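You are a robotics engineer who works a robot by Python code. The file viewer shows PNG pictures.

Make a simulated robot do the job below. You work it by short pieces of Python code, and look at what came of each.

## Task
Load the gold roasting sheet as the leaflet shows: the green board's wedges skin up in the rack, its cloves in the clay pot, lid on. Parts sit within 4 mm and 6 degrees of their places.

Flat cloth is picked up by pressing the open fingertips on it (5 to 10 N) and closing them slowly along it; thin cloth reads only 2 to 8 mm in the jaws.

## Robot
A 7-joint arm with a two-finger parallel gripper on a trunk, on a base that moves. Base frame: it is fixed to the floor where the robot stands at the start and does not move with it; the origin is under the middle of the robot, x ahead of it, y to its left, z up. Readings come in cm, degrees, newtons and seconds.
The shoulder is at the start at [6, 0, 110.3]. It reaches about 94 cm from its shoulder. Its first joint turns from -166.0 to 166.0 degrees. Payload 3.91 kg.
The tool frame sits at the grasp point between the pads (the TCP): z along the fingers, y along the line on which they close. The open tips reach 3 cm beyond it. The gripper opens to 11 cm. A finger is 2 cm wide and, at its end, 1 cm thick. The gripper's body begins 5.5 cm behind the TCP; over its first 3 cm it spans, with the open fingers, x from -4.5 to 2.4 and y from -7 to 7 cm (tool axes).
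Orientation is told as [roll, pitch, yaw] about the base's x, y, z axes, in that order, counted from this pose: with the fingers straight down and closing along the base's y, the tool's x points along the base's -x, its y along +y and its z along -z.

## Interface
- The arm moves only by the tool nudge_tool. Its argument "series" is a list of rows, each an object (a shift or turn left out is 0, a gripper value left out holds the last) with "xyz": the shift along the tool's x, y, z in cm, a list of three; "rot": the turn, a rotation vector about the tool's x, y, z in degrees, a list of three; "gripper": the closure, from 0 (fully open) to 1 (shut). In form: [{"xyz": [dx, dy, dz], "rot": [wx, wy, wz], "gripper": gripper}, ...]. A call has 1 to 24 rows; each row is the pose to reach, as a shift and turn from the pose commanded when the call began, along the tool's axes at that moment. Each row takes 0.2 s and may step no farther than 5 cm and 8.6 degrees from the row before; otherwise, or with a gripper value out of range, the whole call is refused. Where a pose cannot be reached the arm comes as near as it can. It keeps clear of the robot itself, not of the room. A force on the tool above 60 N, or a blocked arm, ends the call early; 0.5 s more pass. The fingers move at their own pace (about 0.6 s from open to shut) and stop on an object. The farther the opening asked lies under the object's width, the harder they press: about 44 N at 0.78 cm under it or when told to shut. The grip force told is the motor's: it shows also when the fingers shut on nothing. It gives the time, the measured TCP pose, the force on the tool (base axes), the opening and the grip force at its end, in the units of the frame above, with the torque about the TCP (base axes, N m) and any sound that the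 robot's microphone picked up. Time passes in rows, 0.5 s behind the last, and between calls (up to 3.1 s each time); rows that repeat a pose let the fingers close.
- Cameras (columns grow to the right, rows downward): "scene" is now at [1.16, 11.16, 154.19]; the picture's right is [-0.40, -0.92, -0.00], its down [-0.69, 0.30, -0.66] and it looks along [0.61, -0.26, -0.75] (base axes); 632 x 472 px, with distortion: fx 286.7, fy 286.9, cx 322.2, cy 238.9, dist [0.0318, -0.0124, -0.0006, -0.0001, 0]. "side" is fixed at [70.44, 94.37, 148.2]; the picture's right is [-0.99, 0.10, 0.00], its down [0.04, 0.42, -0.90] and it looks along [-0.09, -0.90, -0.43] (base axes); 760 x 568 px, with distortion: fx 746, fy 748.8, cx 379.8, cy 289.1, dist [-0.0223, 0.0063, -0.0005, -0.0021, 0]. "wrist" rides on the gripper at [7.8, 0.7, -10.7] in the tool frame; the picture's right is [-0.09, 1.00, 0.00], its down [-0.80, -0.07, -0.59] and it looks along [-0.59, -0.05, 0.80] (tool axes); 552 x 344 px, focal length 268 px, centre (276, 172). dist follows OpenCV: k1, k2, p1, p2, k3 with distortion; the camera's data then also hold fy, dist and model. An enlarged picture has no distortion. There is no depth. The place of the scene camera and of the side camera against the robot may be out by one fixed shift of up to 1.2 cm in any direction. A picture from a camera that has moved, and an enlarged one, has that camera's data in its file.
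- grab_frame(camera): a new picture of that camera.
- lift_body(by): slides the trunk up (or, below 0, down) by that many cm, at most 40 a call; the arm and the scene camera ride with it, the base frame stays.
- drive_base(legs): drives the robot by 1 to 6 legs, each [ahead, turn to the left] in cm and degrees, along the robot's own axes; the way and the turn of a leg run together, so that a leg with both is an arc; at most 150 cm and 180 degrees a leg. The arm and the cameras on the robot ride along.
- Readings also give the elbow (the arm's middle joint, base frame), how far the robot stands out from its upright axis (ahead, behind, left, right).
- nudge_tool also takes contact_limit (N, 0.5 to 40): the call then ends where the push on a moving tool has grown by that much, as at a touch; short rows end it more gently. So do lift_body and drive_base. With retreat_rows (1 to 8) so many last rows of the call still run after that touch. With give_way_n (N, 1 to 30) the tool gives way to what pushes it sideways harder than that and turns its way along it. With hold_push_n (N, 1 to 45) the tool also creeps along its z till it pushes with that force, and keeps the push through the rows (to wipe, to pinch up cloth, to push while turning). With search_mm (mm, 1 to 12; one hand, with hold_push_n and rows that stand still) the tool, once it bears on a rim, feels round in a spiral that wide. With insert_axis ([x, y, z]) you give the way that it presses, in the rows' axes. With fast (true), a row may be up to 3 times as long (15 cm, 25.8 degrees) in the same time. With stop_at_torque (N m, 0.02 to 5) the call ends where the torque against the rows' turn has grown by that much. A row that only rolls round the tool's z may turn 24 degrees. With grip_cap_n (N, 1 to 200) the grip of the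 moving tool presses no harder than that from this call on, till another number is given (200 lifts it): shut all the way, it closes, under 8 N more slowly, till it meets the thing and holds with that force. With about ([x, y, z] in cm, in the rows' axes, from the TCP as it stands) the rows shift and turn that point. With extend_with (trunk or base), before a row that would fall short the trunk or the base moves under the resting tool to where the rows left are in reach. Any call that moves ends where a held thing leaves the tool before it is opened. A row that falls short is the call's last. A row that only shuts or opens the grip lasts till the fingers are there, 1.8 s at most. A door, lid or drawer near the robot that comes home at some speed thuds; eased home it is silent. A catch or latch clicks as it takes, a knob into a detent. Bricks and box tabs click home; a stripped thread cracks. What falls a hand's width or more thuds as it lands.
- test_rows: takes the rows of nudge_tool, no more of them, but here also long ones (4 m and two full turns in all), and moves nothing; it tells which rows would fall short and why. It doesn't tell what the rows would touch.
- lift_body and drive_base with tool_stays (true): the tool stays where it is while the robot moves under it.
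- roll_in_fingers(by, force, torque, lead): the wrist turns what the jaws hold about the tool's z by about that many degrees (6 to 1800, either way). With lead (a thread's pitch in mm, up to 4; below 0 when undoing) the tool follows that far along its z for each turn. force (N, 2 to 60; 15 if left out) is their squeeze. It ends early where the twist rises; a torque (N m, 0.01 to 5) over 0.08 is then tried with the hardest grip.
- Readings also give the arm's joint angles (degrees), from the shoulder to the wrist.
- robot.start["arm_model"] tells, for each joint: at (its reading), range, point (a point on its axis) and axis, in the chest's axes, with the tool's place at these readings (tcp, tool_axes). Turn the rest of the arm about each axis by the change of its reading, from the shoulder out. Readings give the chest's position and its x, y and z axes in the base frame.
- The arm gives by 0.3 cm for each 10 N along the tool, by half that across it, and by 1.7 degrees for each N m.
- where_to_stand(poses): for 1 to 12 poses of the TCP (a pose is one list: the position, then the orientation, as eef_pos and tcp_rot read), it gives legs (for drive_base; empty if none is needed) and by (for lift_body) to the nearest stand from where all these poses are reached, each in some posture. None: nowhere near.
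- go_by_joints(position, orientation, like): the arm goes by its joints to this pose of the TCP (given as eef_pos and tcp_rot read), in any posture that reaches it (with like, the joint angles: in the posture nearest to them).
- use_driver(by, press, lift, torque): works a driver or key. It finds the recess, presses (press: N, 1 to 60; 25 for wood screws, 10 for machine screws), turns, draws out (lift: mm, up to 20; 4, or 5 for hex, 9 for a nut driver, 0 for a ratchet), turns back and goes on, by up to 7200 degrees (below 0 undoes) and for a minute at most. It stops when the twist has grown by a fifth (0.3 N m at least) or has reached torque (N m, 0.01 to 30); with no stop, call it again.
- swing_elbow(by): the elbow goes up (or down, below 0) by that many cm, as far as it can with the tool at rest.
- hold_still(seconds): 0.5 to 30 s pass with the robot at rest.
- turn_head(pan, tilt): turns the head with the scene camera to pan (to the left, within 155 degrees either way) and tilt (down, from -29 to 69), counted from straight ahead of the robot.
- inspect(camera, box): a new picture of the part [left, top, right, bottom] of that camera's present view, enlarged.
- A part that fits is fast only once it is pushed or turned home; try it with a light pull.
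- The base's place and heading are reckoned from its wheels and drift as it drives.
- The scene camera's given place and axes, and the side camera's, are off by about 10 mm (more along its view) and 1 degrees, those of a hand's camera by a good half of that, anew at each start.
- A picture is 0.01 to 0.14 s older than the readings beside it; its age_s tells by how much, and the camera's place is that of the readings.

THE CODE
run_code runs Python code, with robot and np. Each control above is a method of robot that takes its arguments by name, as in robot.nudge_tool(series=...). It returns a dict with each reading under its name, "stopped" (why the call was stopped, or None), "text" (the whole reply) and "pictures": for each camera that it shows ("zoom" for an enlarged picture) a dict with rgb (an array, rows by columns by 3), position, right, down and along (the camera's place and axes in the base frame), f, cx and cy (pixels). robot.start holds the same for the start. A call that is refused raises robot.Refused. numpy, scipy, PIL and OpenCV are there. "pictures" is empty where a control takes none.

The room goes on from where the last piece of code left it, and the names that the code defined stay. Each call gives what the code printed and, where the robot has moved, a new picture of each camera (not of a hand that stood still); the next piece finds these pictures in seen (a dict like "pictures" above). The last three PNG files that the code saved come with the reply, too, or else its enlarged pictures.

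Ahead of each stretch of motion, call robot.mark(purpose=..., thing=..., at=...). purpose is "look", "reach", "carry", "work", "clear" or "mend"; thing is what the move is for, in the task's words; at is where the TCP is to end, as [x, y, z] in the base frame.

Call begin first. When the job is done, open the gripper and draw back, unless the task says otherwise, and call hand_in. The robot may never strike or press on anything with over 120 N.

Request:
begin()

```text
The code runs in /workdir/runs/start0.
clock: 0.0
eef_pos: [23.04, -38.49, 110.05]
tcp_rot: [0.0, -0.1, 0.0]
wrist_force: [-0.6, 0.4, 0.1]
wrist_torque: [0.04, 0.01, 0.01]
opening: 10.99
gripper_force: 0.0
joint angles: [-51.1, -45.2, -88.6, 112.9, -47.3, 75.1, -21.3]
elbow: [-7.87, -23.3, 136.93]
trunk travel left (down, up): [-54.8, 6.2]
robot x, y, heading: [-0.1, -0.02, -0.0]
stands out: [28.2, 25.0, 25.8, 45.5]
chest position: [0.07, -0.02, 110.35]
chest axes: [[1.0, 0.0, 0.0], [0.0, 1.0, 0.0001], [0.0, -0.0001, 1.0]]
head pan, tilt: [-23.5, 48.7]
at 0 s; pictures: scene, wrist, side
```

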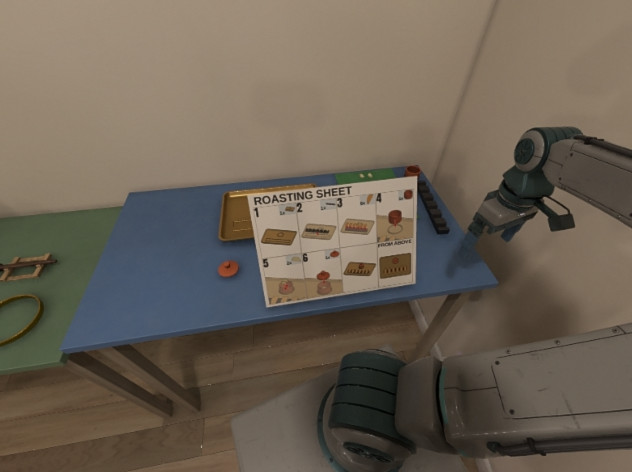

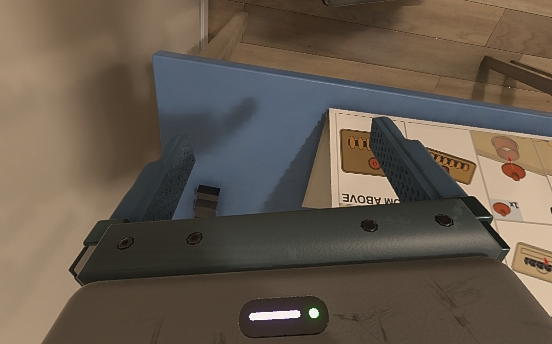

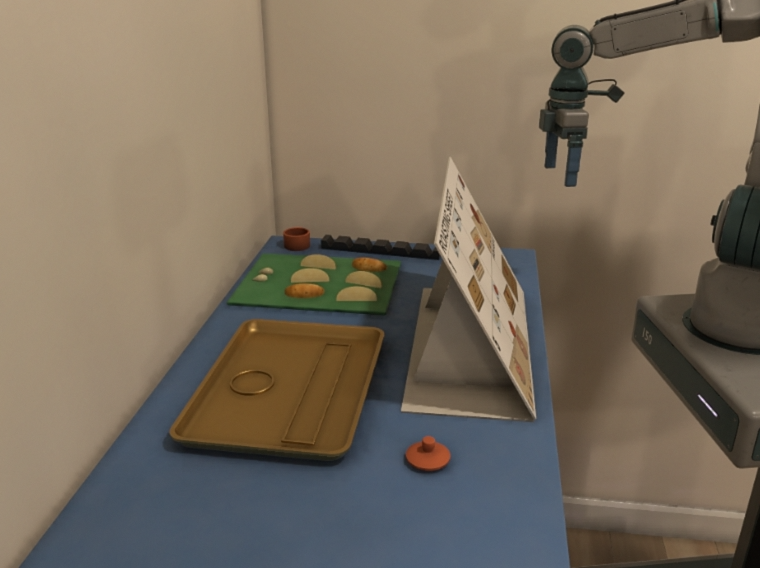

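```python
print(robot.start.keys())
print(robot.start['arm_model'])
from PIL import Image
def sv(p,name):
    Image.fromarray(p['rgb']).save(name)
r=robot.inspect(camera='scene',box=[240,170,430,315]); sv(r['pictures']['zoom'],'a.png'); print(r['text']); print({k:v for k,v in r['pictures']['zoom'].items() if k!='rgb'}, r['pictures']['zoom']['rgb'].shape)
r=robot.inspect(camera='side',box=[220,210,460,330]); sv(r['pictures']['zoom'],'b.png')
r=robot.inspect(camera='side',box=[160,300,480,490]); sv(r['pictures']['zoom'],'c.png')
```

```text
dict_keys(['stopped', 'text', 'clock', 'eef_pos', 'tcp_rot', 'wrist_force', 'wrist_torque', 'opening', 'gripper_force', 'joint angles', 'elbow', 'trunk travel left (down, up)', 'robot x, y, heading', 'stands out', 'chest position', 'chest axes', 'head pan, tilt', 'pictures', 'arm_model'])
{'at': [-51.09, -45.25, -88.58, 112.86, -47.28, 75.07, -21.31], 'range': [[-164.0, 164.0], [-84.0, 118.0], [-147.0, 147.0], [2.0, 147.0], [-164.0, 164.0], [-115.0, 115.0], [-172.0, 172.0]], 'point': [[6.0, 0.01, -15.99], [6.0, 0.01, 0.01], [0.92, -6.29, 8.03], [-7.97, -23.31, 26.83], [1.72, -30.07, 26.42], [23.14, -38.44, 20.3], [23.14, -38.44, 13.3]], 'axis': [[0.0, -0.0001, -1.0], [-0.7781, 0.6282, 0.0], [-0.4461, -0.5525, 0.7041], [0.4229, 0.5632, 0.7099], [0.9001, -0.3515, -0.2574], [0.3637, 0.9315, -0.0001], [0.0002, -0.0002, -1.0]], 'slides': [False, False, False, False, False, False, False], 'tcp': [23.15, -38.44, -0.2], 'tool_axes': [[-1.0, 0.0002, -0.0002], [0.0002, 1.0, -0.0002], [0.0002, -0.0002, -1.0]]}
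3.27 times; it has an f, cx and cy of its own
{'position': array([  1.16,  11.16, 154.19]), 'right': array([-3.980e-01, -9.174e-01, -1.000e-04]), 'down': array([-0.6894,  0.2992, -0.6597]), 'along': array([ 0.6052, -0.2625, -0.7515]), 'f': 936.3, 'cx': 274.5, 'cy': 224.2, 'age_s': 0.123} (472, 632, 3)
at 0 s; pictures: a.png, b.png, c.png
```

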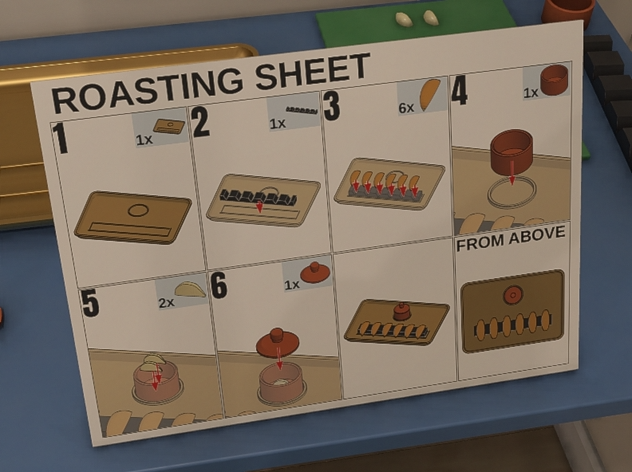

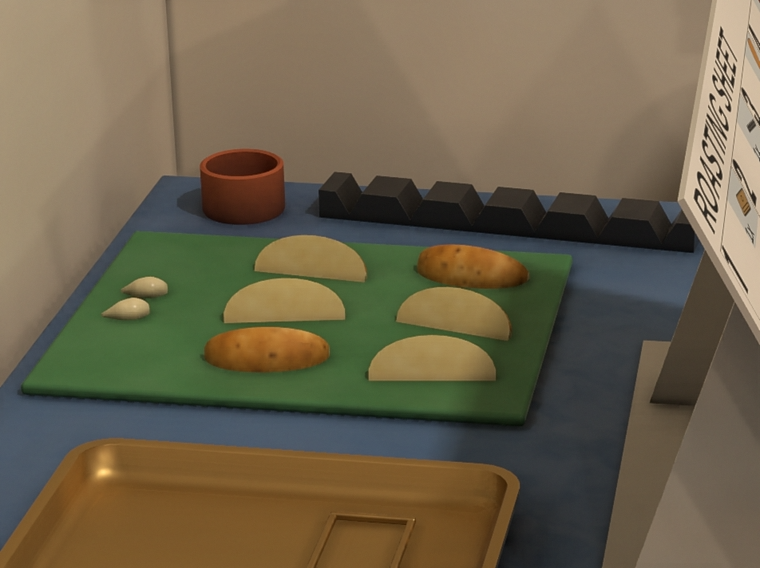

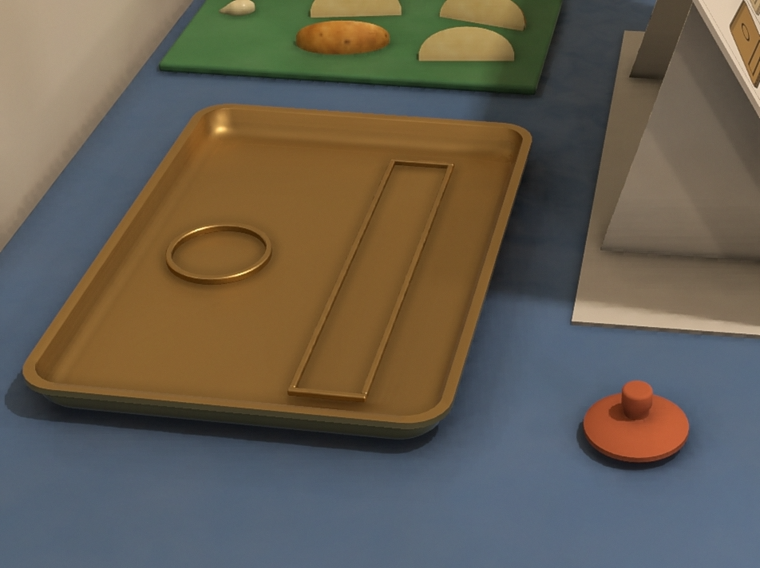

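```python
r=robot.inspect(camera='scene',box=[290,185,380,252]); sv(r['pictures']['zoom'],'a.png')
r=robot.inspect(camera='scene',box=[338,232,420,294]); sv(r['pictures']['zoom'],'b.png')
r=robot.inspect(camera='side',box=[275,235,395,315]); sv(r['pictures']['zoom'],'c.png')
```

```text
at 0 s; pictures: a.png, b.png, c.png
```

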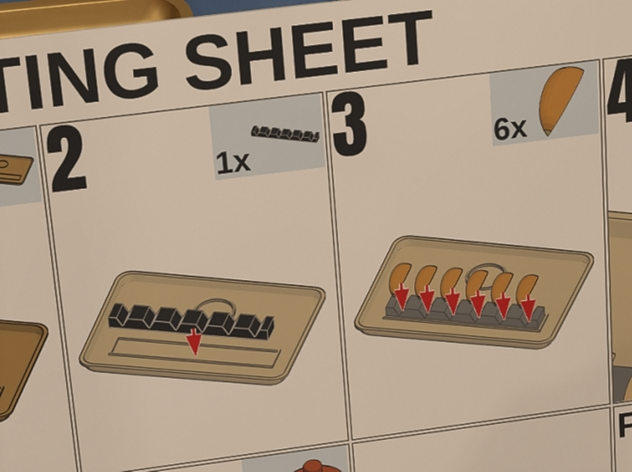

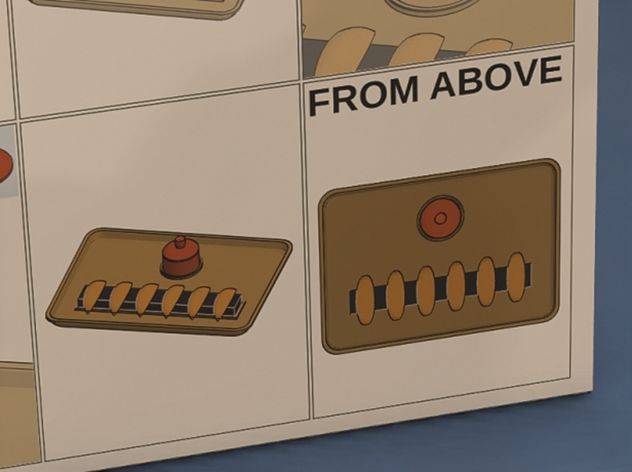

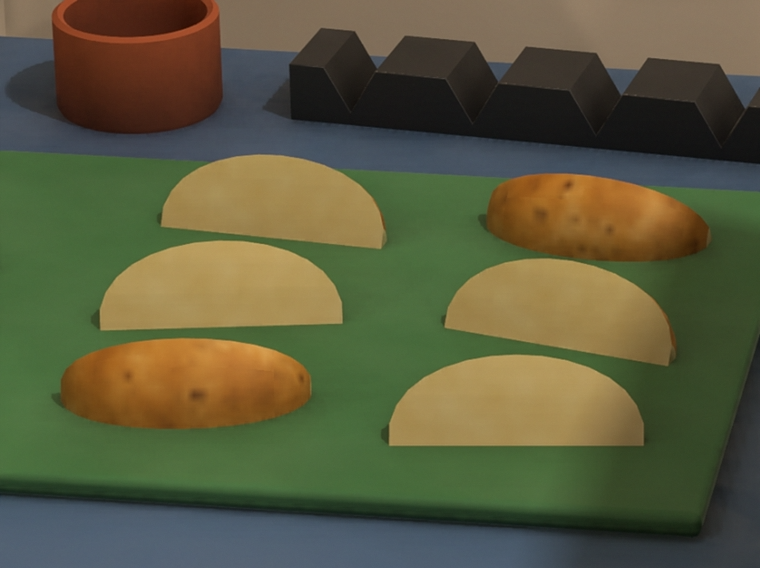

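```python
import cv2
from scipy.spatial.transform import Rotation as Ro
np.set_printoptions(precision=2,suppress=True,linewidth=160)
S0=robot.start['pictures']
for c in S0: print(c,{k:v for k,v in S0[c].items() if k!='rgb'})
def ray(p,u,v):
    if 'dist' in p and p['dist'] is not None:
        K=np.array([[p['f'],0,p['cx']],[0,p.get('fy',p['f']),p['cy']],[0,0,1]])
        x,y=cv2.undistortPoints(np.array([[[u,v]]],float),K,np.array(p['dist'],float))[0,0]
    else:
        x=(u-p['cx'])/p['f']; y=(v-p['cy'])/p.get('fy',p['f'])
    d=np.array(p['right'])*x+np.array(p['down'])*y+np.array(p['along'])
    return np.array(p['position'],float),d/np.linalg.norm(d)
def onz(p,u,v,z):
    o,d=ray(p,u,v); return o+d*(z-o[2])/d[2]
def tri(*obs):
    A=np.zeros((3,3));b=np.zeros(3);rs=[]
    for p,u,v in obs:
        o,d=ray(p,u,v);M=np.eye(3)-np.outer(d,d);A+=M;b+=M@o;rs.append((o,M))
    X=np.linalg.solve(A,b)
    return X,[round(float(np.linalg.norm(M@(X-o))),2) for o,M in rs]
def proj(p,X):
    X=np.atleast_2d(np.array(X,float))-np.array(p['position'])
    c=np.stack([X@np.array(p['right']),X@np.array(p['down']),X@np.array(p['along'])],1)
    if 'dist' in p and p['dist'] is not None:
        K=np.array([[p['f'],0,p['cx']],[0,p.get('fy',p['f']),p['cy']],[0,0,1]])
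        return cv2.projectPoints(c,np.zeros(3),np.zeros(3),K,np.array(p['dist'],float))[0][:,0]
    return np.stack([c[:,0]/c[:,2]*p['f']+p['cx'],c[:,1]/c[:,2]*p.get('fy',p['f'])+p['cy']],1)
sc,sd,wr=S0['scene'],S0['side'],S0['wrist']
print('lid knob',tri((sc,227,263),(sd,428.5,440)))
print('table near right',tri((sc,498,283),(sd,537,249),(wr,153,55)))
print('leaflet TL',tri((sc,247.5,195),(sd,450,157)))
print('leaflet BL',tri((sc,266,307),(sd,536,418)))
print('leaflet TR',tri((sc,417.5,176.5),(sd,434.5,241)))
print('clove1',tri((sc,361.5,176),(sd,261,278)))
print('clove2',tri((sc,370,175.5),(sd,267,271)))
print('board far left',tri((sc,335.5,174.5),(sd,228,302)))
print('pot',tri((sc,413,169),(sd,296.5,232)))
```

```text
scene {'position': array([  1.16,  11.16, 154.19]), 'right': array([-0.4 , -0.92, -0.  ]), 'down': array([-0.69,  0.3 , -0.66]), 'along': array([ 0.61, -0.26, -0.75]), 'f': 286.7, 'cx': 322.2, 'cy': 238.9, 'fy': 286.9, 'dist': array([ 0.03, -0.01, -0.  , -0.  ,  0.  ]), 'model': 'radial', 'age_s': 0.123}
wrist {'position': array([ 15.45, -37.83, 120.74]), 'right': array([0.09, 1.  , 0.  ]), 'down': array([ 0.8 , -0.07,  0.59]), 'along': array([ 0.59, -0.05, -0.8 ]), 'f': 268.1, 'cx': 276.0, 'cy': 172.0, 'age_s': 0.093}
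side {'position': array([ 70.44,  94.37, 148.2 ]), 'right': array([-0.99,  0.1 ,  0.  ]), 'down': array([ 0.04,  0.42, -0.9 ]), 'along': array([-0.09, -0.9 , -0.43]), 'f': 746.0, 'cx': 379.8, 'cy': 289.1, 'fy': 748.8, 'dist': array([-0.02,  0.01, -0.  , -0.  ,  0.  ]), 'model': 'radial', 'age_s': 0.116}
lid knob (array([55.88, 16.42, 89.34]), [0.11, 0.11])
table near right (array([ 21.47, -51.73,  86.79]), [1.3, 0.71, 1.27])
leaflet TL (array([ 49.86,   5.84, 120.27]), [4.15, 4.15])
leaflet BL (array([39.53, 10.22, 87.27]), [0.06, 0.06])
leaflet TR (array([ 48.78, -37.07, 101.  ]), [5.48, 5.48])
clove1 (array([ 79.31, -39.36,  87.58]), [0.84, 0.84])
clove2 (array([ 78.24, -42.49,  87.62]), [0.85, 0.85])
board far left (array([ 85.08, -31.03,  86.8 ]), [0.8, 0.8])
pot (array([ 72.32, -57.4 ,  90.05]), [0.75, 0.75])
at 0 s; pictures: none, as the robot has not moved
```

```python
print('leaflet TL',tri((sc,247.5,195),(sd,434.5,241)))
print('leaflet TR',tri((sc,417.5,176.5),(sd,450,157)))
print('leaflet BR',tri((sc,416,283.5),(wr,329.5,108)))
print('table near right',tri((sc,498,283),(wr,153,55)),tri((sd,537,249),(wr,153,55)),tri((sc,498,283),(sd,537,249)))
def zoom(cam,box,name=None):
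    p=robot.inspect(camera=cam,box=[float(b) for b in box])['pictures']['zoom']
    if name: sv(p,name)
    return p
z1=zoom('scene',[370,155,480,245],'a.png')
z2=zoom('scene',[200,175,340,285],'b.png')
z3=zoom('wrist',[140,160,280,250],'c.png')
```

```text
leaflet TL (array([ 53.91,   6.46, 112.58]), [0.49, 0.49])
leaflet TR (array([ 44.42, -32.57, 112.63]), [0.58, 0.58])
leaflet BR (array([ 31.73, -31.43,  83.65]), [0.1, 0.1])
table near right (array([ 23.32, -55.92,  80.37]), [0.25, 0.25]) (array([ 21.18, -52.58,  86.98]), [0.72, 0.72]) (array([ 21.45, -49.3 ,  87.82]), [0.18, 0.18])
at 0 s; pictures: a.png, b.png, c.png
```

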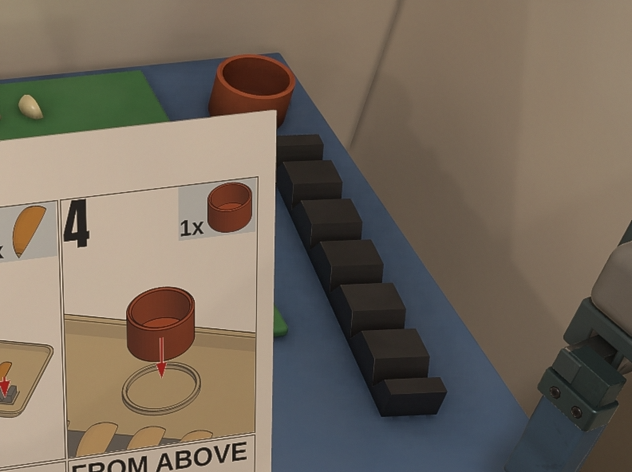

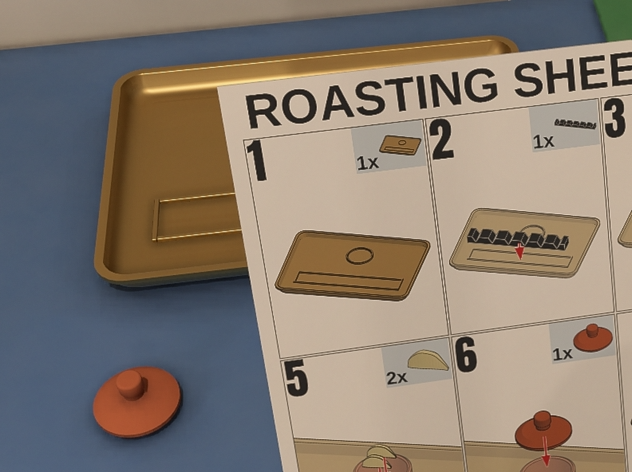

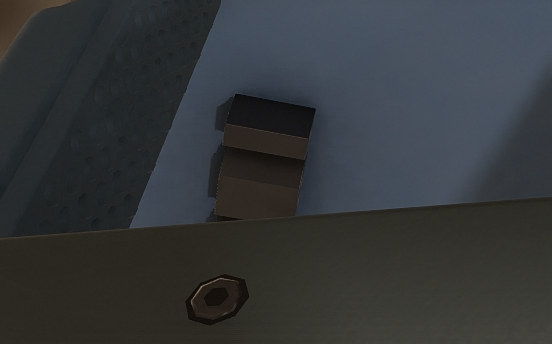

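```python
Z=86
for n,(u,v) in dict(tabNR=(537,249),tabFR=(272,235.5),tabN=(569,560),tabF=(25,560),boardFL=(228,302),boardNL=(386.5,311),boardNR=(401,260),boardFR=(263,253),ring=(252,382),r1=(283,442),r2=(315,444),r3=(350,346),r4=(326,345),lid=(428,460),stand1=(402,411),stand2=(423,289),rackF=(321,249),pot=(297,246)).items():
    print(n,onz(sd,u,v,Z))
for n,(u,v) in dict(tabNR=(498,283),tabNL=(61,349),tabFL=(130,193),tabFR=(418,164),lid=(228,270)).items():
    print('scene',n,onz(sc,u,v,Z))
print('wall corner floor', onz(sc,412,300,0), onz(sc,424,332,0), 'wr',onz(wr,205,5,0),onz(wr,205,50,0))
print('platform', tri((sc,232,419),(sd,760,420)))
zoom('side',[500,0,760,200],'a.png');zoom('side',[560,170,760,568],'b.png');z=zoom('side',[500,100,630,198],'c.png')
```

```text
tabNR [ 19.99 -54.    86.  ]
tabFR [ 78.48 -68.31  86.  ]
tabN [43.12 35.15 86.  ]
tabF [103.15  28.91  86.  ]
boardFL [ 85.83 -34.28  86.  ]
boardNL [ 56.5  -27.47  86.  ]
boardNR [ 50.74 -50.94  86.  ]
boardFR [ 80.15 -57.91  86.  ]
ring [79.92 -5.55 86.  ]
r1 [74.95 10.23 86.  ]
r2 [70.61 11.12 86.  ]
r3 [ 64.06 -15.2   86.  ]
r4 [ 68.07 -15.96  86.  ]
lid [55.88 16.13 86.  ]
stand1 [57.83  4.61 86.  ]
stand2 [ 48.33 -36.15  86.  ]
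rackF [ 67.51 -58.91  86.  ]
pot [ 72.77 -61.23  86.  ]
scene tabNR [ 21.85 -50.76  86.  ]
scene tabNL [48.95 56.89 86.  ]
scene tabFL [104.12  42.52  86.  ]
scene tabFR [ 77.76 -64.63  86.  ]
scene lid [55.94 16.98 86.  ]
wall corner floor [ 59.05 -72.76   0.  ] [ 39.9  -67.14   0.  ] wr [ 22.52 -65.73   0.  ] [ 38.29 -69.68   0.  ]
platform (array([15.98, 22.53, 94.21]), [0.94, 0.94])
at 0 s; pictures: a.png, b.png, c.png
```

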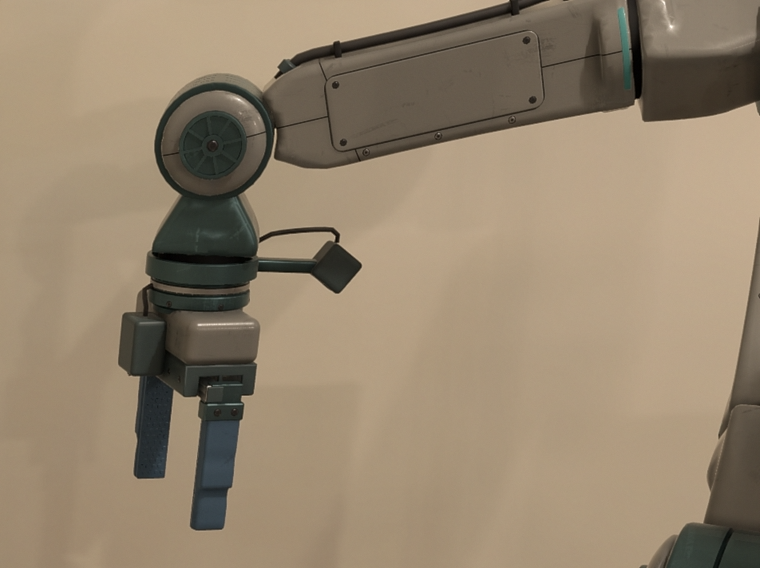

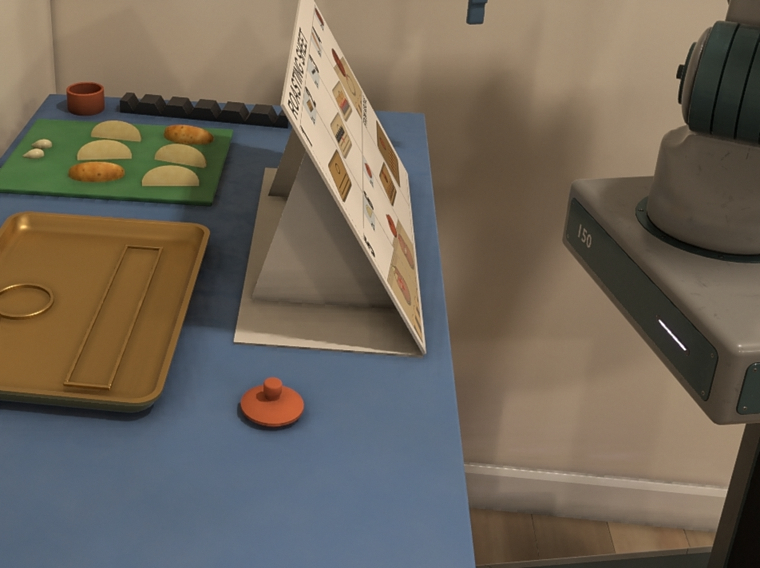

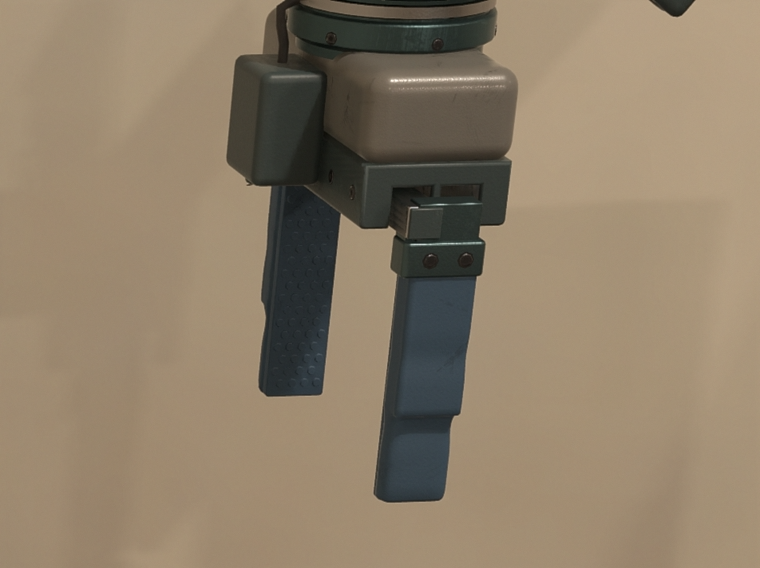

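```python
TH=np.radians(-13.7)
RT=Ro.from_euler('z',TH).as_matrix()
def T(X): return np.array(X,float)@RT   # base -> table (a,b,z)
def B(A): return np.array(A,float)@RT.T
za=zoom('wrist',[180,0,440,162],'a.png')
zb=zoom('side',[560,418,760,568],'b.png')
zc=zoom('scene',[200,270,470,472],'c.png')
print('platform corners', onz(sd,640,297,94.3),onz(sc,232,419,94.3),onz(sc,338,370,94.3), onz(sd,755,417,94.3))
print('leg bottom',T(onz(wr,240,13,0)),T(onz(wr,247,15,0)), 'left legs',T(onz(sc,168,417,0)),T(onz(sc,197,410,0)))
print(robot.test_rows(series=[{'xyz':[-10,10,-10]}]))
```

```text
platform corners [ 15.77 -11.88  94.3 ] [16.69 21.91 94.3 ] [16.54  1.09 94.3 ] [15.7  22.68 94.3 ]
leg bottom [ 38.1  -45.07   0.  ] [ 38.37 -42.32   0.  ] left legs [36.74 76.32  0.  ] [37.27 63.63  0.  ]
{'stopped': None, 'text': 'every row is in reach', 'every row is in reach': '', 'pictures': {}}
at 0 s; pictures: scene, wrist, side, a.png, b.png, c.png
```

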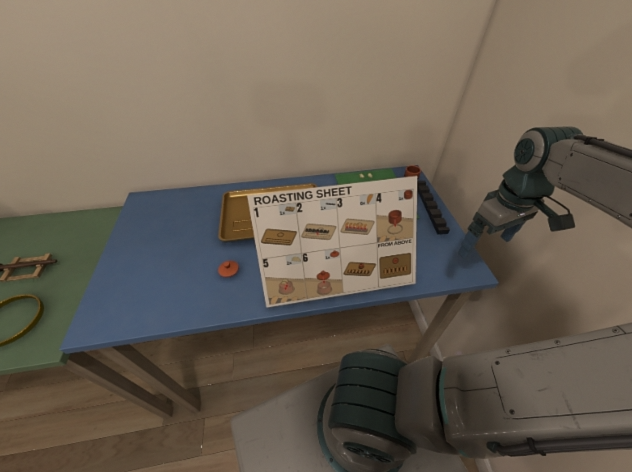

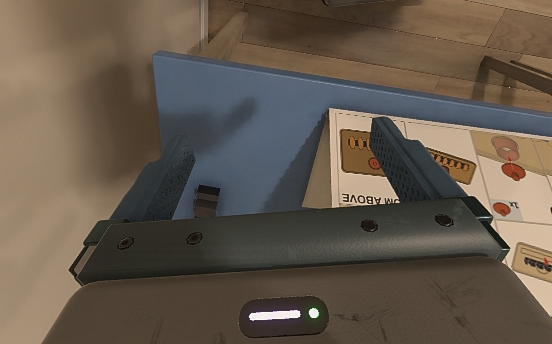

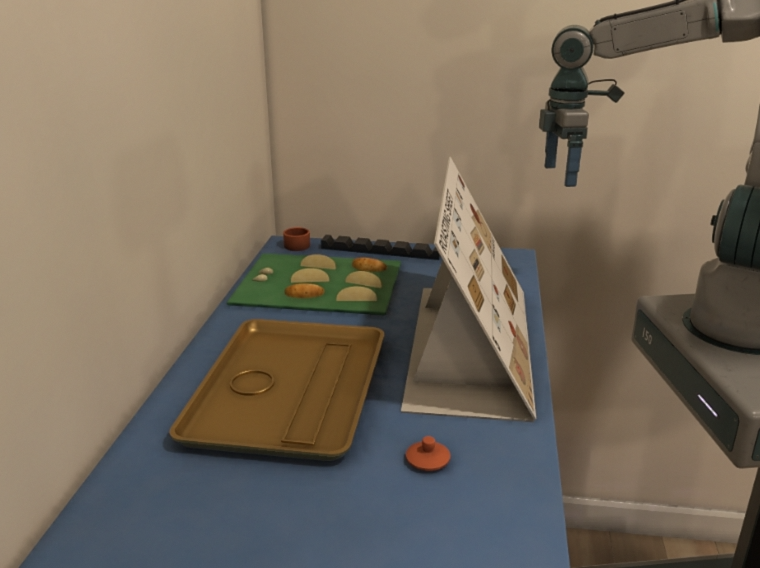

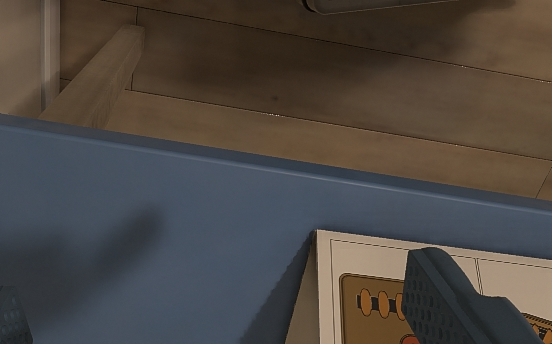

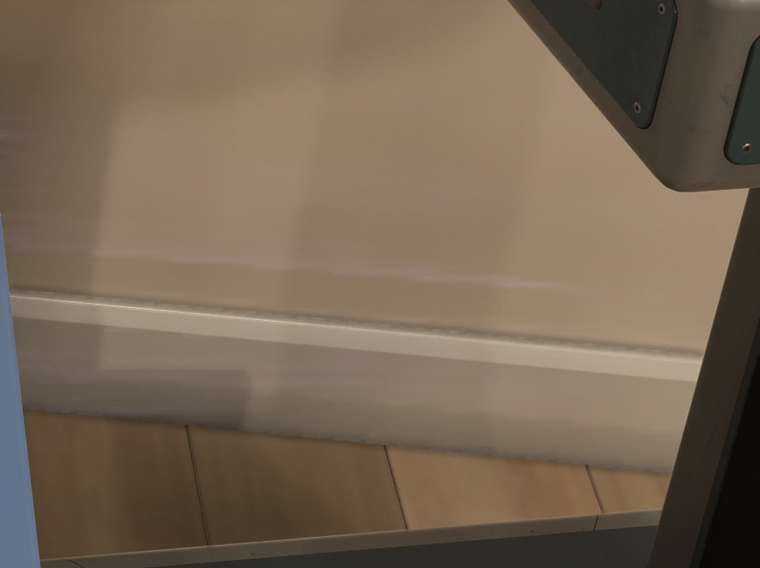

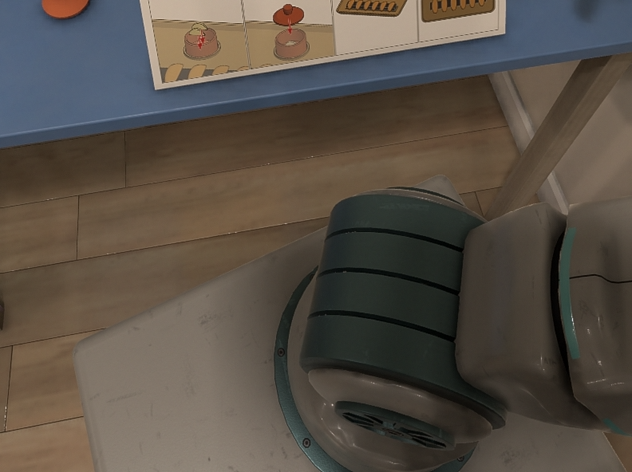

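```python
from scipy.optimize import least_squares
AM=robot.start['arm_model']; Q0=np.array(AM['at']); PT=np.array(AM['point']); AX=np.array(AM['axis']); AX/=np.linalg.norm(AX,axis=1)[:,None]; RG=np.array(AM['range'])
RD=np.diag([-1.,1,-1])
def rpy2R(r): return Ro.from_euler('xyz',r,degrees=True).as_matrix()@RD
def R2rpy(R): return Ro.from_matrix(R@RD).as_euler('xyz',degrees=True)
def fk(q,cp=np.zeros(3),cR=np.eye(3)):
    R=np.eye(3);t=np.zeros(3);pts=[]
    for i in range(7):
        pts.append(R@PT[i]+t)
        Ri=Ro.from_rotvec(AX[i]*np.radians(q[i]-Q0[i])).as_matrix()
        t=t+R@(PT[i]-Ri@PT[i]);R=R@Ri
    p=R@np.array(AM['tcp'])+t; Rt=R@np.array(AM['tool_axes']).T
    return cp+cR@p,cR@Rt,cp+np.array(pts)@cR.T
def ik(p,R,cp,cR,q0,j3=0):
    def f(q):
        a,b,_=fk(q,cp,cR); return np.r_[a-p,Ro.from_matrix(b@R.T).as_rotvec()*30,(q[2]-j3)*0.02]
    s=least_squares(f,np.clip(q0,RG[:,0]+1,RG[:,1]-1),bounds=(RG[:,0],RG[:,1])); return s.x,np.linalg.norm(s.fun[:6])
def Rtab(yaw=0,lean_b=0,lean_a=0):
    # lean_b>0: the wrist leans to +b ; lean_a>0: wrist leans to -a (towards robot)
    return RT@Ro.from_euler('y',-lean_a,degrees=True).as_matrix()@Ro.from_euler('x',-lean_b,degrees=True).as_matrix()@Ro.from_euler('z',yaw,degrees=True).as_matrix()@RD
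LE=np.array([B([51,b,112.6]) for b in np.linspace(-21.5,19.5,42)])
def clear(pts,p):
    ch=[pts[1],pts[3],pts[5],p]; s=np.vstack([np.linspace(ch[i],ch[i+1],40) for i in range(3)])
    return np.min(np.linalg.norm(s[:,None]-LE[None],axis=2))
keys={'rack':([66,-40,89.6],Rtab(0)),'rackP':([68,14,90],Rtab(90)),'wFarR':([78,-32.5,90],Rtab(90,-30)),'wNearL':([66,-19,90],Rtab(90,-30)),'wNearR':([65,-29,90],Rtab(90,30)),'wFarL':([77,-16,90],Rtab(90,30)),
 'slot1':([68,5,90],Rtab(90,30)),'slot4':([68,17.5,90],Rtab(90,30)),'slot6':([68,23,90],Rtab(90,-30)),'slot6b':([68,26,90],Rtab(90,30)),'pot':([85,-41,90],Rtab(0)),'potT':([84,-41,90],Rtab(0,0,15)),'ring':([79,13.5,90],Rtab(0)),'ringT':([78,13.5,90],Rtab(0,0,15)),'clove':([86,-22,90],Rtab(0)),'lid':([50.4,29.2,91],Rtab(90))}
for st in [(14,-9),(14,-12)]:
    cp=B([st[0],st[1],116.3]); print(st)
    for k,(p,R) in keys.items():
        q,e=ik(B(p),R,cp,RT,np.array([0,60,0,60,0,60,0.])); a,b,pts=fk(q,cp,RT)
        print(k,q.round(0),round(e,2),'clear',clear(pts,a).round(1),'elbow',T(pts[3]))
cp=np.array([0.07,0,116.3]); q,e=ik(np.array([42,-8,124.]),rpy2R([0,0,0]),cp,np.eye(3),np.array([0,20,0,90,0,60,0.]));print(q,e)
for s in np.linspace(0,1,7):
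    a,b,pts=fk(Q0+(q-Q0)*s,cp); print(T(a),T(pts[3]),R2rpy(b))
qpre=q
```

```text
(14, -9)
rack [ 34.  52.  -0.  93.   0.  35. -34.] 0.0 clear 17.0 elbow [ 46.81 -27.06 136.63]
rackP [-26.  50.   0.  98.   0.  32. -64.] 0.0 clear 12.6 elbow [ 48.29   4.56 138.1 ]
wFarR [  30.   70.    0.   57.   27.   71. -133.] 0.0 clear 12.8 elbow [ 51.94 -27.58 125.91]
wNearL [  24.   50.    0.  104.   39.   46. -147.] 0.0 clear 11.8 elbow [ 48.99 -21.75 137.64]
wNearR [ 12.  47.  -0. 113. -68.  32. -40.] 0.0 clear 10.5 elbow [ 49.78 -15.45 139.33]
wFarL [ -3.  57.  -0.  88. -44.  46. -53.] 0.0 clear 16.3 elbow [ 53.72  -7.08 134.13]
slot1 [-27.  53.   0.  96. -35.  51. -36.] 0.0 clear 11.5 elbow [ 49.22   5.76 135.98]
slot4 [-37.  60.   0.  79. -27.  63. -36.] 0.0 clear 9.9 elbow [ 47.67  12.19 131.92]
slot6 [ -24.   52.    0.   99.   62.   31. -121.] 0.0 clear 11.7 elbow [ 49.52   4.38 136.52]
slot6b [-43.  68.   0.  62. -22.  73. -36.] 0.0 clear 9.1 elbow [ 46.64  16.11 127.19]
pot [ 26.  81.  -0.  28.   0.  71. -26.] 0.0 clear 6.0 elbow [ 54.21 -25.84 118.34]
potT [ 29.  67.   0.  59.  11.  41. -36.] 0.0 clear 13.9 elbow [ 52.02 -26.46 127.6 ]
ring [-21.  61.   0.  72.   0.  47.  21.] 0.0 clear 15.9 elbow [ 52.68   3.47 131.63]
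ringT [-23.  54.   0.  88. -14.  24.  36.] 0.0 clear 14.5 elbow [ 50.43   4.   135.37]
clove [ 11.  67.  -0.  58.   0.  55. -11.] 0.0 clear 12.9 elbow [ 55.79 -16.05 127.58]
lid [-51.  44.   0. 108.   0.  27. -39.] 0.0 clear 8.5 elbow [ 38.25  13.93 140.8 ]
(14, -12)
rack [ 31.  51.  -0.  97.   0.  33. -31.] 0.0 clear 17.8 elbow [ 47.13 -28.51 137.51]
rackP [-28.  51.   0.  95.   0.  34. -62.] 0.0 clear 12.4 elbow [ 48.01   3.17 137.38]
wFarR [  28.   67.    0.   63.   29.   68. -133.] 0.0 clear 14.3 elbow [ 52.26 -29.1  127.49]
wNearL [  21.   49.    0.  106.   42.   44. -147.] 0.0 clear 12.2 elbow [ 49.34 -23.   138.12]
wNearR [  9.  47.  -0. 114. -66.  33. -37.] 0.0 clear 10.6 elbow [ 49.99 -16.5  139.52]
wFarL [ -6.  57.   0.  88. -42.  48. -52.] 0.0 clear 16.2 elbow [ 53.65  -8.31 133.98]
slot1 [-30.  55.   0.  93. -33.  53. -36.] 0.0 clear 11.2 elbow [ 48.85   4.38 135.23]
slot4 [-40.  62.   0.  74. -25.  66. -36.] 0.0 clear 9.3 elbow [ 47.31  10.61 130.51]
slot6 [ -27.   54.    0.   96.   61.   31. -116.] 0.0 clear 11.4 elbow [ 49.16   3.04 135.86]
slot6b [-45.  72.   0.  54. -21.  78. -36.] 0.0 clear 7.3 elbow [ 46.27  14.4  124.78]
pot [ 24.  76.  -0.  39.   0.  65. -24.] 0.0 clear 9.1 elbow [ 54.52 -27.4  121.7 ]
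potT [ 26.  65.   0.  64.  11.  38. -34.] 0.0 clear 15.1 elbow [ 52.27 -27.94 129.05]
ring [-23.  62.   0.  69.   0.  49.  23.] 0.0 clear 15.3 elbow [ 52.49   2.05 130.64]
ringT [-26.  56.   0.  85. -15.  26.  38.] 0.0 clear 14.2 elbow [ 50.18   2.61 134.59]
clove [ 9. 66. -0. 60.  0. 54. -9.] 0.0 clear 13.3 elbow [ 55.89 -17.43 128.17]
lid [-54.  46.   0. 103.   0.  31. -36.] 0.0 clear 8.2 elbow [ 37.91  12.28 139.73]
[ 12.55  -1.14  -0.   113.59   0.01  67.54 -12.56] 1.8818136949221448e-13
[ 31.66 -31.85 116.1 ] [ -2.15 -24.52 143.13] [-0.01 -0.01 -0.01]
[ 32.41 -28.16 124.37] [ -4.34 -18.93 146.94] [-5.15 -6.12 -2.22]
[ 33.71 -22.63 130.01] [ -4.65 -13.06 150.02] [-9.08 -9.37 -2.3 ]
[ 35.83 -16.13 132.47] [ -3.14  -7.56 152.3 ] [-11.07  -9.8   -1.39]
[ 38.44  -9.54 131.77] [ -0.07  -3.02 153.76] [-10.42  -7.88  -0.43]
[ 40.94  -3.4  128.57] [  4.13   0.1  154.43] [-6.73 -4.36  0.07]
[ 42.7    2.17 124.  ] [  8.91   1.51 154.38] [ 0.  0. -0.]
at 0 s; pictures: none, as the robot has not moved
```

```python
for (u,v) in [(580,62),(485,215),(632,62),(530,200)]:
    print('scene',[T(onz(zc,u,v,z))[:2] for z in (0,20,40,60,70)])
for (u,v) in [(122,27),(143,28),(145,50),(42,115),(105,127)]:
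    print('wrist',[T(onz(za,u,v,z))[:2] for z in (0,20,40,60,70)])
print([onz(za,308,10,z) for z in (5,15,25,35)])
```

```text
scene [array([ 73.81, -79.04]), array([ 64.04, -67.35]), array([ 54.27, -55.65]), array([ 44.5 , -43.96]), array([ 39.61, -38.11])]
scene [array([ 41.37, -40.93]), array([ 35.8 , -34.18]), array([ 30.24, -27.43]), array([ 24.68, -20.68]), array([ 21.9, -17.3])]
scene [array([ 71.53, -92.32]), array([ 62.06, -78.9 ]), array([ 52.58, -65.48]), array([ 43.11, -52.07]), array([ 38.37, -45.36])]
scene [array([ 42.77, -52.07]), array([ 37.02, -43.87]), array([ 31.28, -35.68]), array([ 25.54, -27.48]), array([ 22.66, -23.38])]
wrist [array([ 38.15, -46.05]), array([ 35.8, -43.9]), array([ 33.45, -41.76]), array([ 31.1 , -39.61]), array([ 29.93, -38.54])]
wrist [array([ 37.73, -42.23]), array([ 35.45, -40.72]), array([ 33.17, -39.2 ]), array([ 30.89, -37.69]), array([ 29.75, -36.93])]
wrist [array([ 41.23, -41.55]), array([ 38.37, -40.15]), array([ 35.51, -38.75]), array([ 32.65, -37.35]), array([ 31.22, -36.65])]
wrist [array([ 55.68, -60.81]), array([ 50.43, -56.22]), array([ 45.18, -51.63]), array([ 39.92, -47.04]), array([ 37.3 , -44.74])]
wrist [array([ 56.09, -48.31]), array([ 50.77, -45.79]), array([ 45.45, -43.27]), array([ 40.13, -40.75]), array([ 37.47, -39.49])]
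[array([ 26.08, -20.61,   5.  ]), array([ 25.16, -22.1 ,  15.  ]), array([ 24.24, -23.59,  25.  ]), array([ 23.32, -25.08,  35.  ])]
at 0 s; pictures: none, as the robot has not moved
```

```python
def show(r):
    global cur
    cur=r
    R=rpy2R(r['tcp_rot'])
    print('stop',r['stopped'],'| T',T(r['eef_pos']),'rot',r['tcp_rot'],'F',r['wrist_force'],'open',r['opening'],r['gripper_force'],'\n   q',r['joint angles'],'elbowT',T(r['elbow']),'chest',r['chest position'],'t',r['clock'],{k:v for k,v in r.items() if 'sound' in k or 'mean' in k or 'heard' in k})
cp=np.array([0.07,0,116.3]); qpre,e=ik(np.array([46,-12,123.]),rpy2R([0,0,0]),cp,np.eye(3),np.array([0,20,0,90,0,60,0.]));print(qpre,e)
robot.mark(purpose='reach',thing='rack',at=list(B([59.5,-20.5,123])))
show(robot.lift_body(by=6))
show(robot.go_by_joints(position=[46,-12,123],orientation=[0,0,0],like=[float(x) for x in qpre]))
print(cur['text'])
```

```text
[ 16.73   6.4   -0.   106.52   0.01  67.08 -16.73] 1.3140418105196248e-12
stop None | T [ 31.57 -31.86 116.17] rot [0.0, -0.1, 0.0] F [0.9, -0.1, 0.1] open 10.99 0.1 
   q [-51.2, -45.3, -88.7, 112.9, -47.3, 75.0, -21.3] elbowT [ -2.   -24.75 143.49] chest [0.05, -0.19, 116.43] t 1.4 {}
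stop None | T [ 47.63  -0.83 123.01] rot [-0.2, 0.0, -0.1] F [0.1, -1.2, 0.4] open 10.99 0.0 
   q [16.7, 6.6, 0.1, 106.4, -0.2, 67.0, -16.4] elbowT [ 14.15   1.05 153.94] chest [0.06, -0.2, 116.4] t 4.5 {}
clock: 4.5
eef_pos: [46.08, -12.09, 123.01]
tcp_rot: [-0.2, 0.0, -0.1]
wrist_force: [0.1, -1.2, 0.4]
wrist_torque: [0.01, 0.0, 0.03]
opening: 10.99
gripper_force: 0.0
joint angles: [16.7, 6.6, 0.1, 106.4, -0.2, 67.0, -16.4]
elbow: [14.0, -2.33, 153.94]
trunk travel left (down, up): [-60.8, 0.2]
robot x, y, heading: [-0.1, -0.02, -0.0]
stands out: [51.0, 25.0, 25.8, 25.8]
chest position: [0.06, -0.2, 116.4]
chest axes: [[1.0, -0.0001, -0.0001], [0.0001, 1.0, 0.0001], [0.0001, -0.0001, 1.0]]
head pan, tilt: [-23.5, 48.7]
at 5 s; pictures: scene, wrist, side
```

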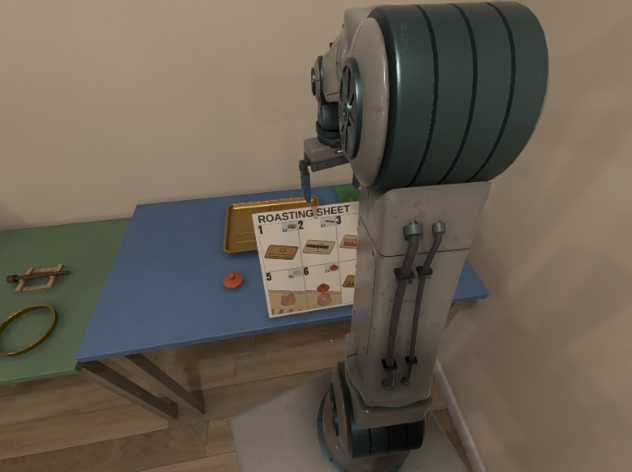

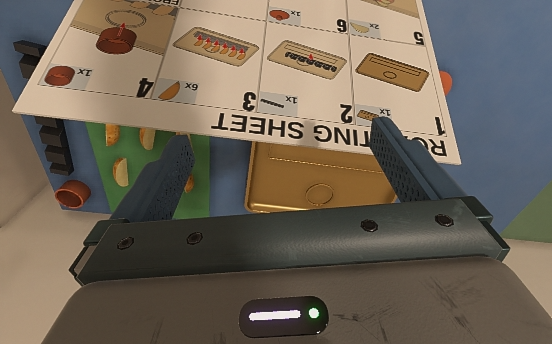

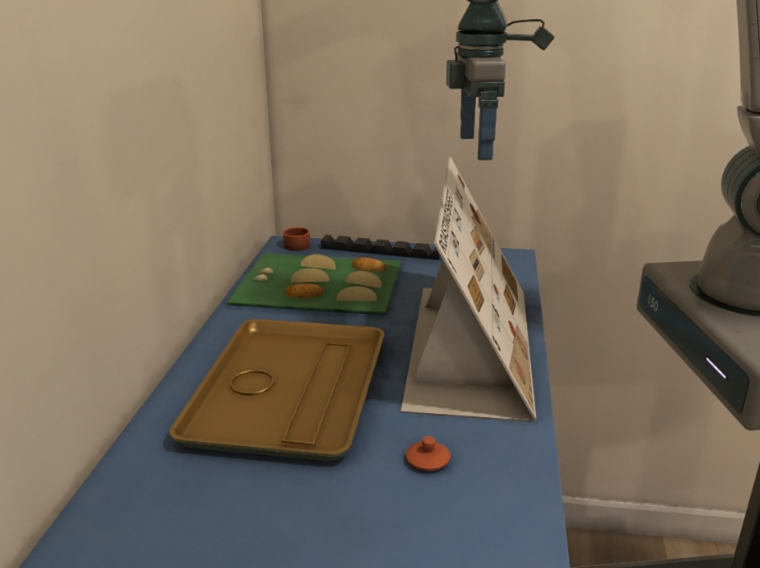

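```python
z=zoom('wrist',[160,10,360,135]); Image.fromarray(z['rgb'][::-1,::-1]).resize((1104,688)).save('a.png')
show(robot.drive_base(legs=[[0,-57.7],[8.0,0],[9.0,44]]))
print(cur['text'])
```

```text
stop None | T [ 60.31 -19.81 123.  ] rot [0.2, 0.0, -12.6] F [0.0, 0.3, -0.4] open 10.99 0.0 
   q [16.8, 6.5, 0.0, 106.5, 0.2, 67.0, -16.8] elbowT [ 27.86 -10.88 153.88] chest [11.63, -11.84, 116.35] t 10.3 {}
clock: 10.3
eef_pos: [53.9, -33.53, 123.0]
tcp_rot: [0.2, 0.0, -12.6]
wrist_force: [0.0, 0.3, -0.4]
wrist_torque: [0.0, 0.0, 0.02]
opening: 10.99
gripper_force: 0.0
joint angles: [16.8, 6.5, 0.0, 106.5, 0.2, 67.0, -16.8]
elbow: [24.49, -17.17, 153.88]
trunk travel left (down, up): [-60.8, 0.2]
robot x, y, heading: [11.84, -11.91, -12.4]
stands out: [50.9, 25.3, 25.8, 25.8]
chest position: [11.63, -11.84, 116.35]
chest axes: [[0.9763, -0.2165, 0.0001], [0.2165, 0.9763, 0.0001], [-0.0002, -0.0001, 1.0]]
head pan, tilt: [-23.5, 48.7]
at 10 s; pictures: scene, wrist, side, a.png
```

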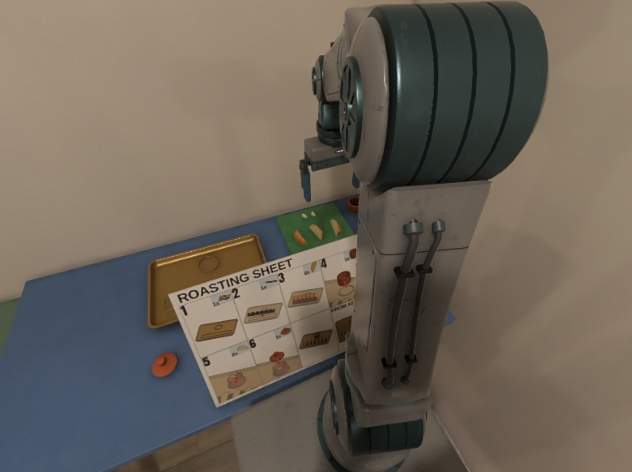

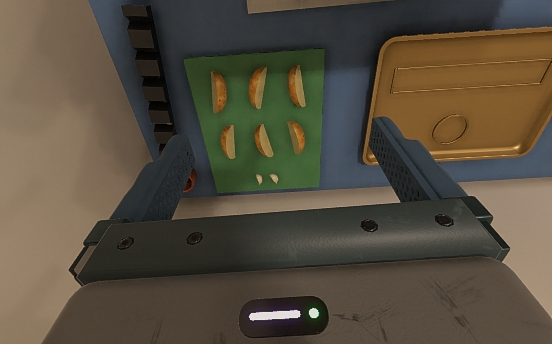

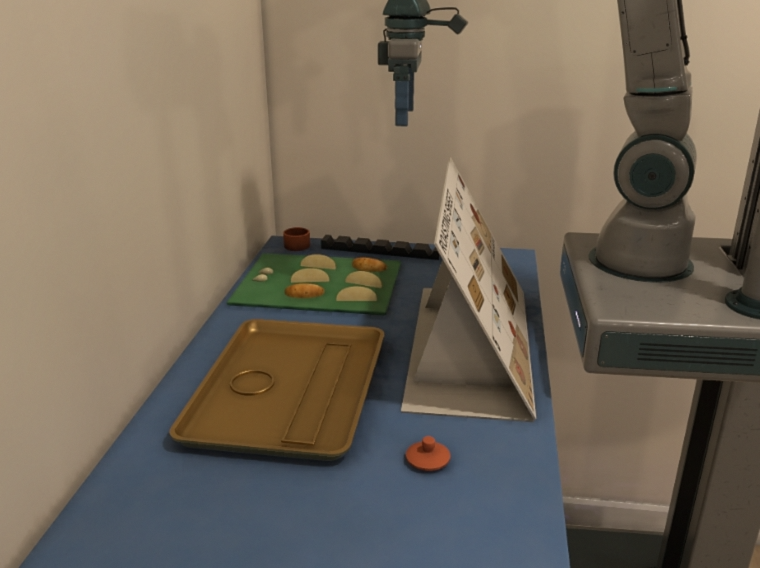

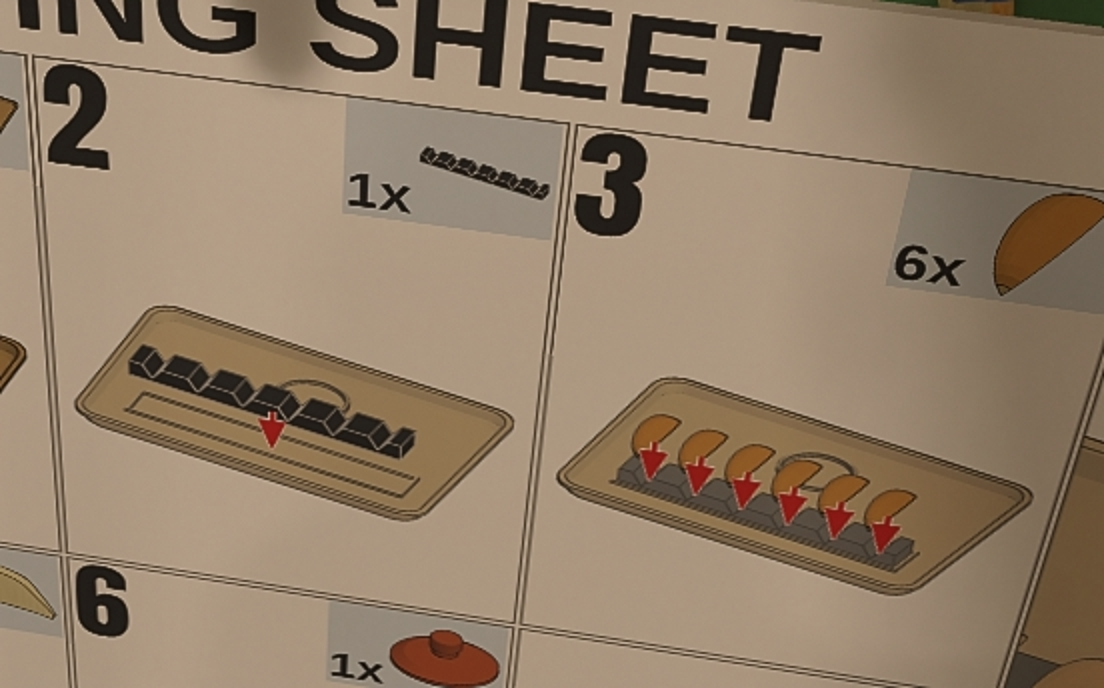

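```python
import time
DIM={'scene':(632,472),'side':(760,568),'wrist':(552,344)}
def mosaic(cam,box,k=6):
    W,H=DIM[cam]; w,h=W/k,H/k; p0=S0[cam]
    l,t,r_,b=box
    nx=max(1,int(np.ceil((r_-l-w)/(w*0.92)))+1); ny=max(1,int(np.ceil((b-t-h)/(h*0.92)))+1)
    out=np.zeros((int(H*k),int(W*k),3),np.uint8); F=p0['f']*k; CX=p0['cx']*k; CY=p0['cy']*k
    for y in np.linspace(t,max(t,b-h),ny):
        for x in np.linspace(l,max(l,r_-w),nx):
            x=min(x,W-w); y=min(y,H-h)
            p=zoom(cam,[x,y,x+w,y+h]); s=F/p['f']
            M=np.array([[s,0,CX-s*p['cx']],[0,s,CY-s*p['cy']]])
            im=cv2.warpAffine(p['rgb'],M,(out.shape[1],out.shape[0]),flags=cv2.INTER_CUBIC)
            m=np.zeros(p['rgb'].shape[:2],np.uint8); m[2:-2,2:-2]=1
            m=cv2.warpAffine(m,M,(out.shape[1],out.shape[0]),flags=cv2.INTER_NEAREST)>0
            out[m]=im[m]
    return dict(rgb=out,position=p['position'],right=p['right'],down=p['down'],along=p['along'],f=F,cx=CX,cy=CY,cam=cam,tp=np.array(cur['eef_pos']),tR=rpy2R(cur['tcp_rot']))
def crop(p,box,name,s=1,grid=100,pts=None,lines=None,gain=1):
    l,t,r_,b=[int(x) for x in box]; l=max(l,0);t=max(t,0)
    im=p['rgb'][t:b,l:r_]
    if gain!=1: im=(255*(im/255.)**(1/gain)).astype(np.uint8)
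    im=cv2.resize(im,None,fx=s,fy=s,interpolation=cv2.INTER_CUBIC if s>=1 else cv2.INTER_AREA).copy()
    f=lambda u,v:(int(round(((u-l+.5)*s-.5)*16)),int(round(((v-t+.5)*s-.5)*16)))
    if grid:
        for x in range((l//grid+1)*grid,r_,grid):
            cv2.line(im,(int((x-l)*s),0),(int((x-l)*s),8),(255,255,0),1); cv2.putText(im,str(x),(int((x-l)*s)-16,20),0,0.4,(255,255,0),1)
        for y in range((t//grid+1)*grid,b,grid):
            cv2.line(im,(0,int((y-t)*s)),(8,int((y-t)*s)),(255,255,0),1); cv2.putText(im,str(y),(10,int((y-t)*s)+4),0,0.4,(255,255,0),1)
    if pts is not None:
        for u,v in pts: cv2.circle(im,f(u,v),32,(255,0,255),1,cv2.LINE_AA,4)
    if lines is not None:
        for L in lines:
            for i in range(len(L)-1): cv2.line(im,f(*L[i]),f(*L[i+1]),(0,255,255),1,cv2.LINE_AA,4)
    if name: Image.fromarray(im).save(name)
    return im
t0=time.time()
V={}
V['w1']=mosaic('wrist',[100,0,552,260],4); print(time.time()-t0)
V['s1']=mosaic('side',[160,0,540,490],6); print(time.time()-t0)
V['h1']=mosaic('scene',[135,185,365,410],6); print(time.time()-t0)
crop(V['w1'],[400,0,1400,840],'a.png',1.2,gain=1.3);crop(V['w1'],[1400,80,2208,760],'b.png',1.4);crop(V['s1'],[1350,1320,2700,1900],'c.png',1,gain=1.3)
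```

```text
7.612671852111816
36.16883444786072
46.76013398170471
at 10 s; pictures: a.png, b.png, c.png
```

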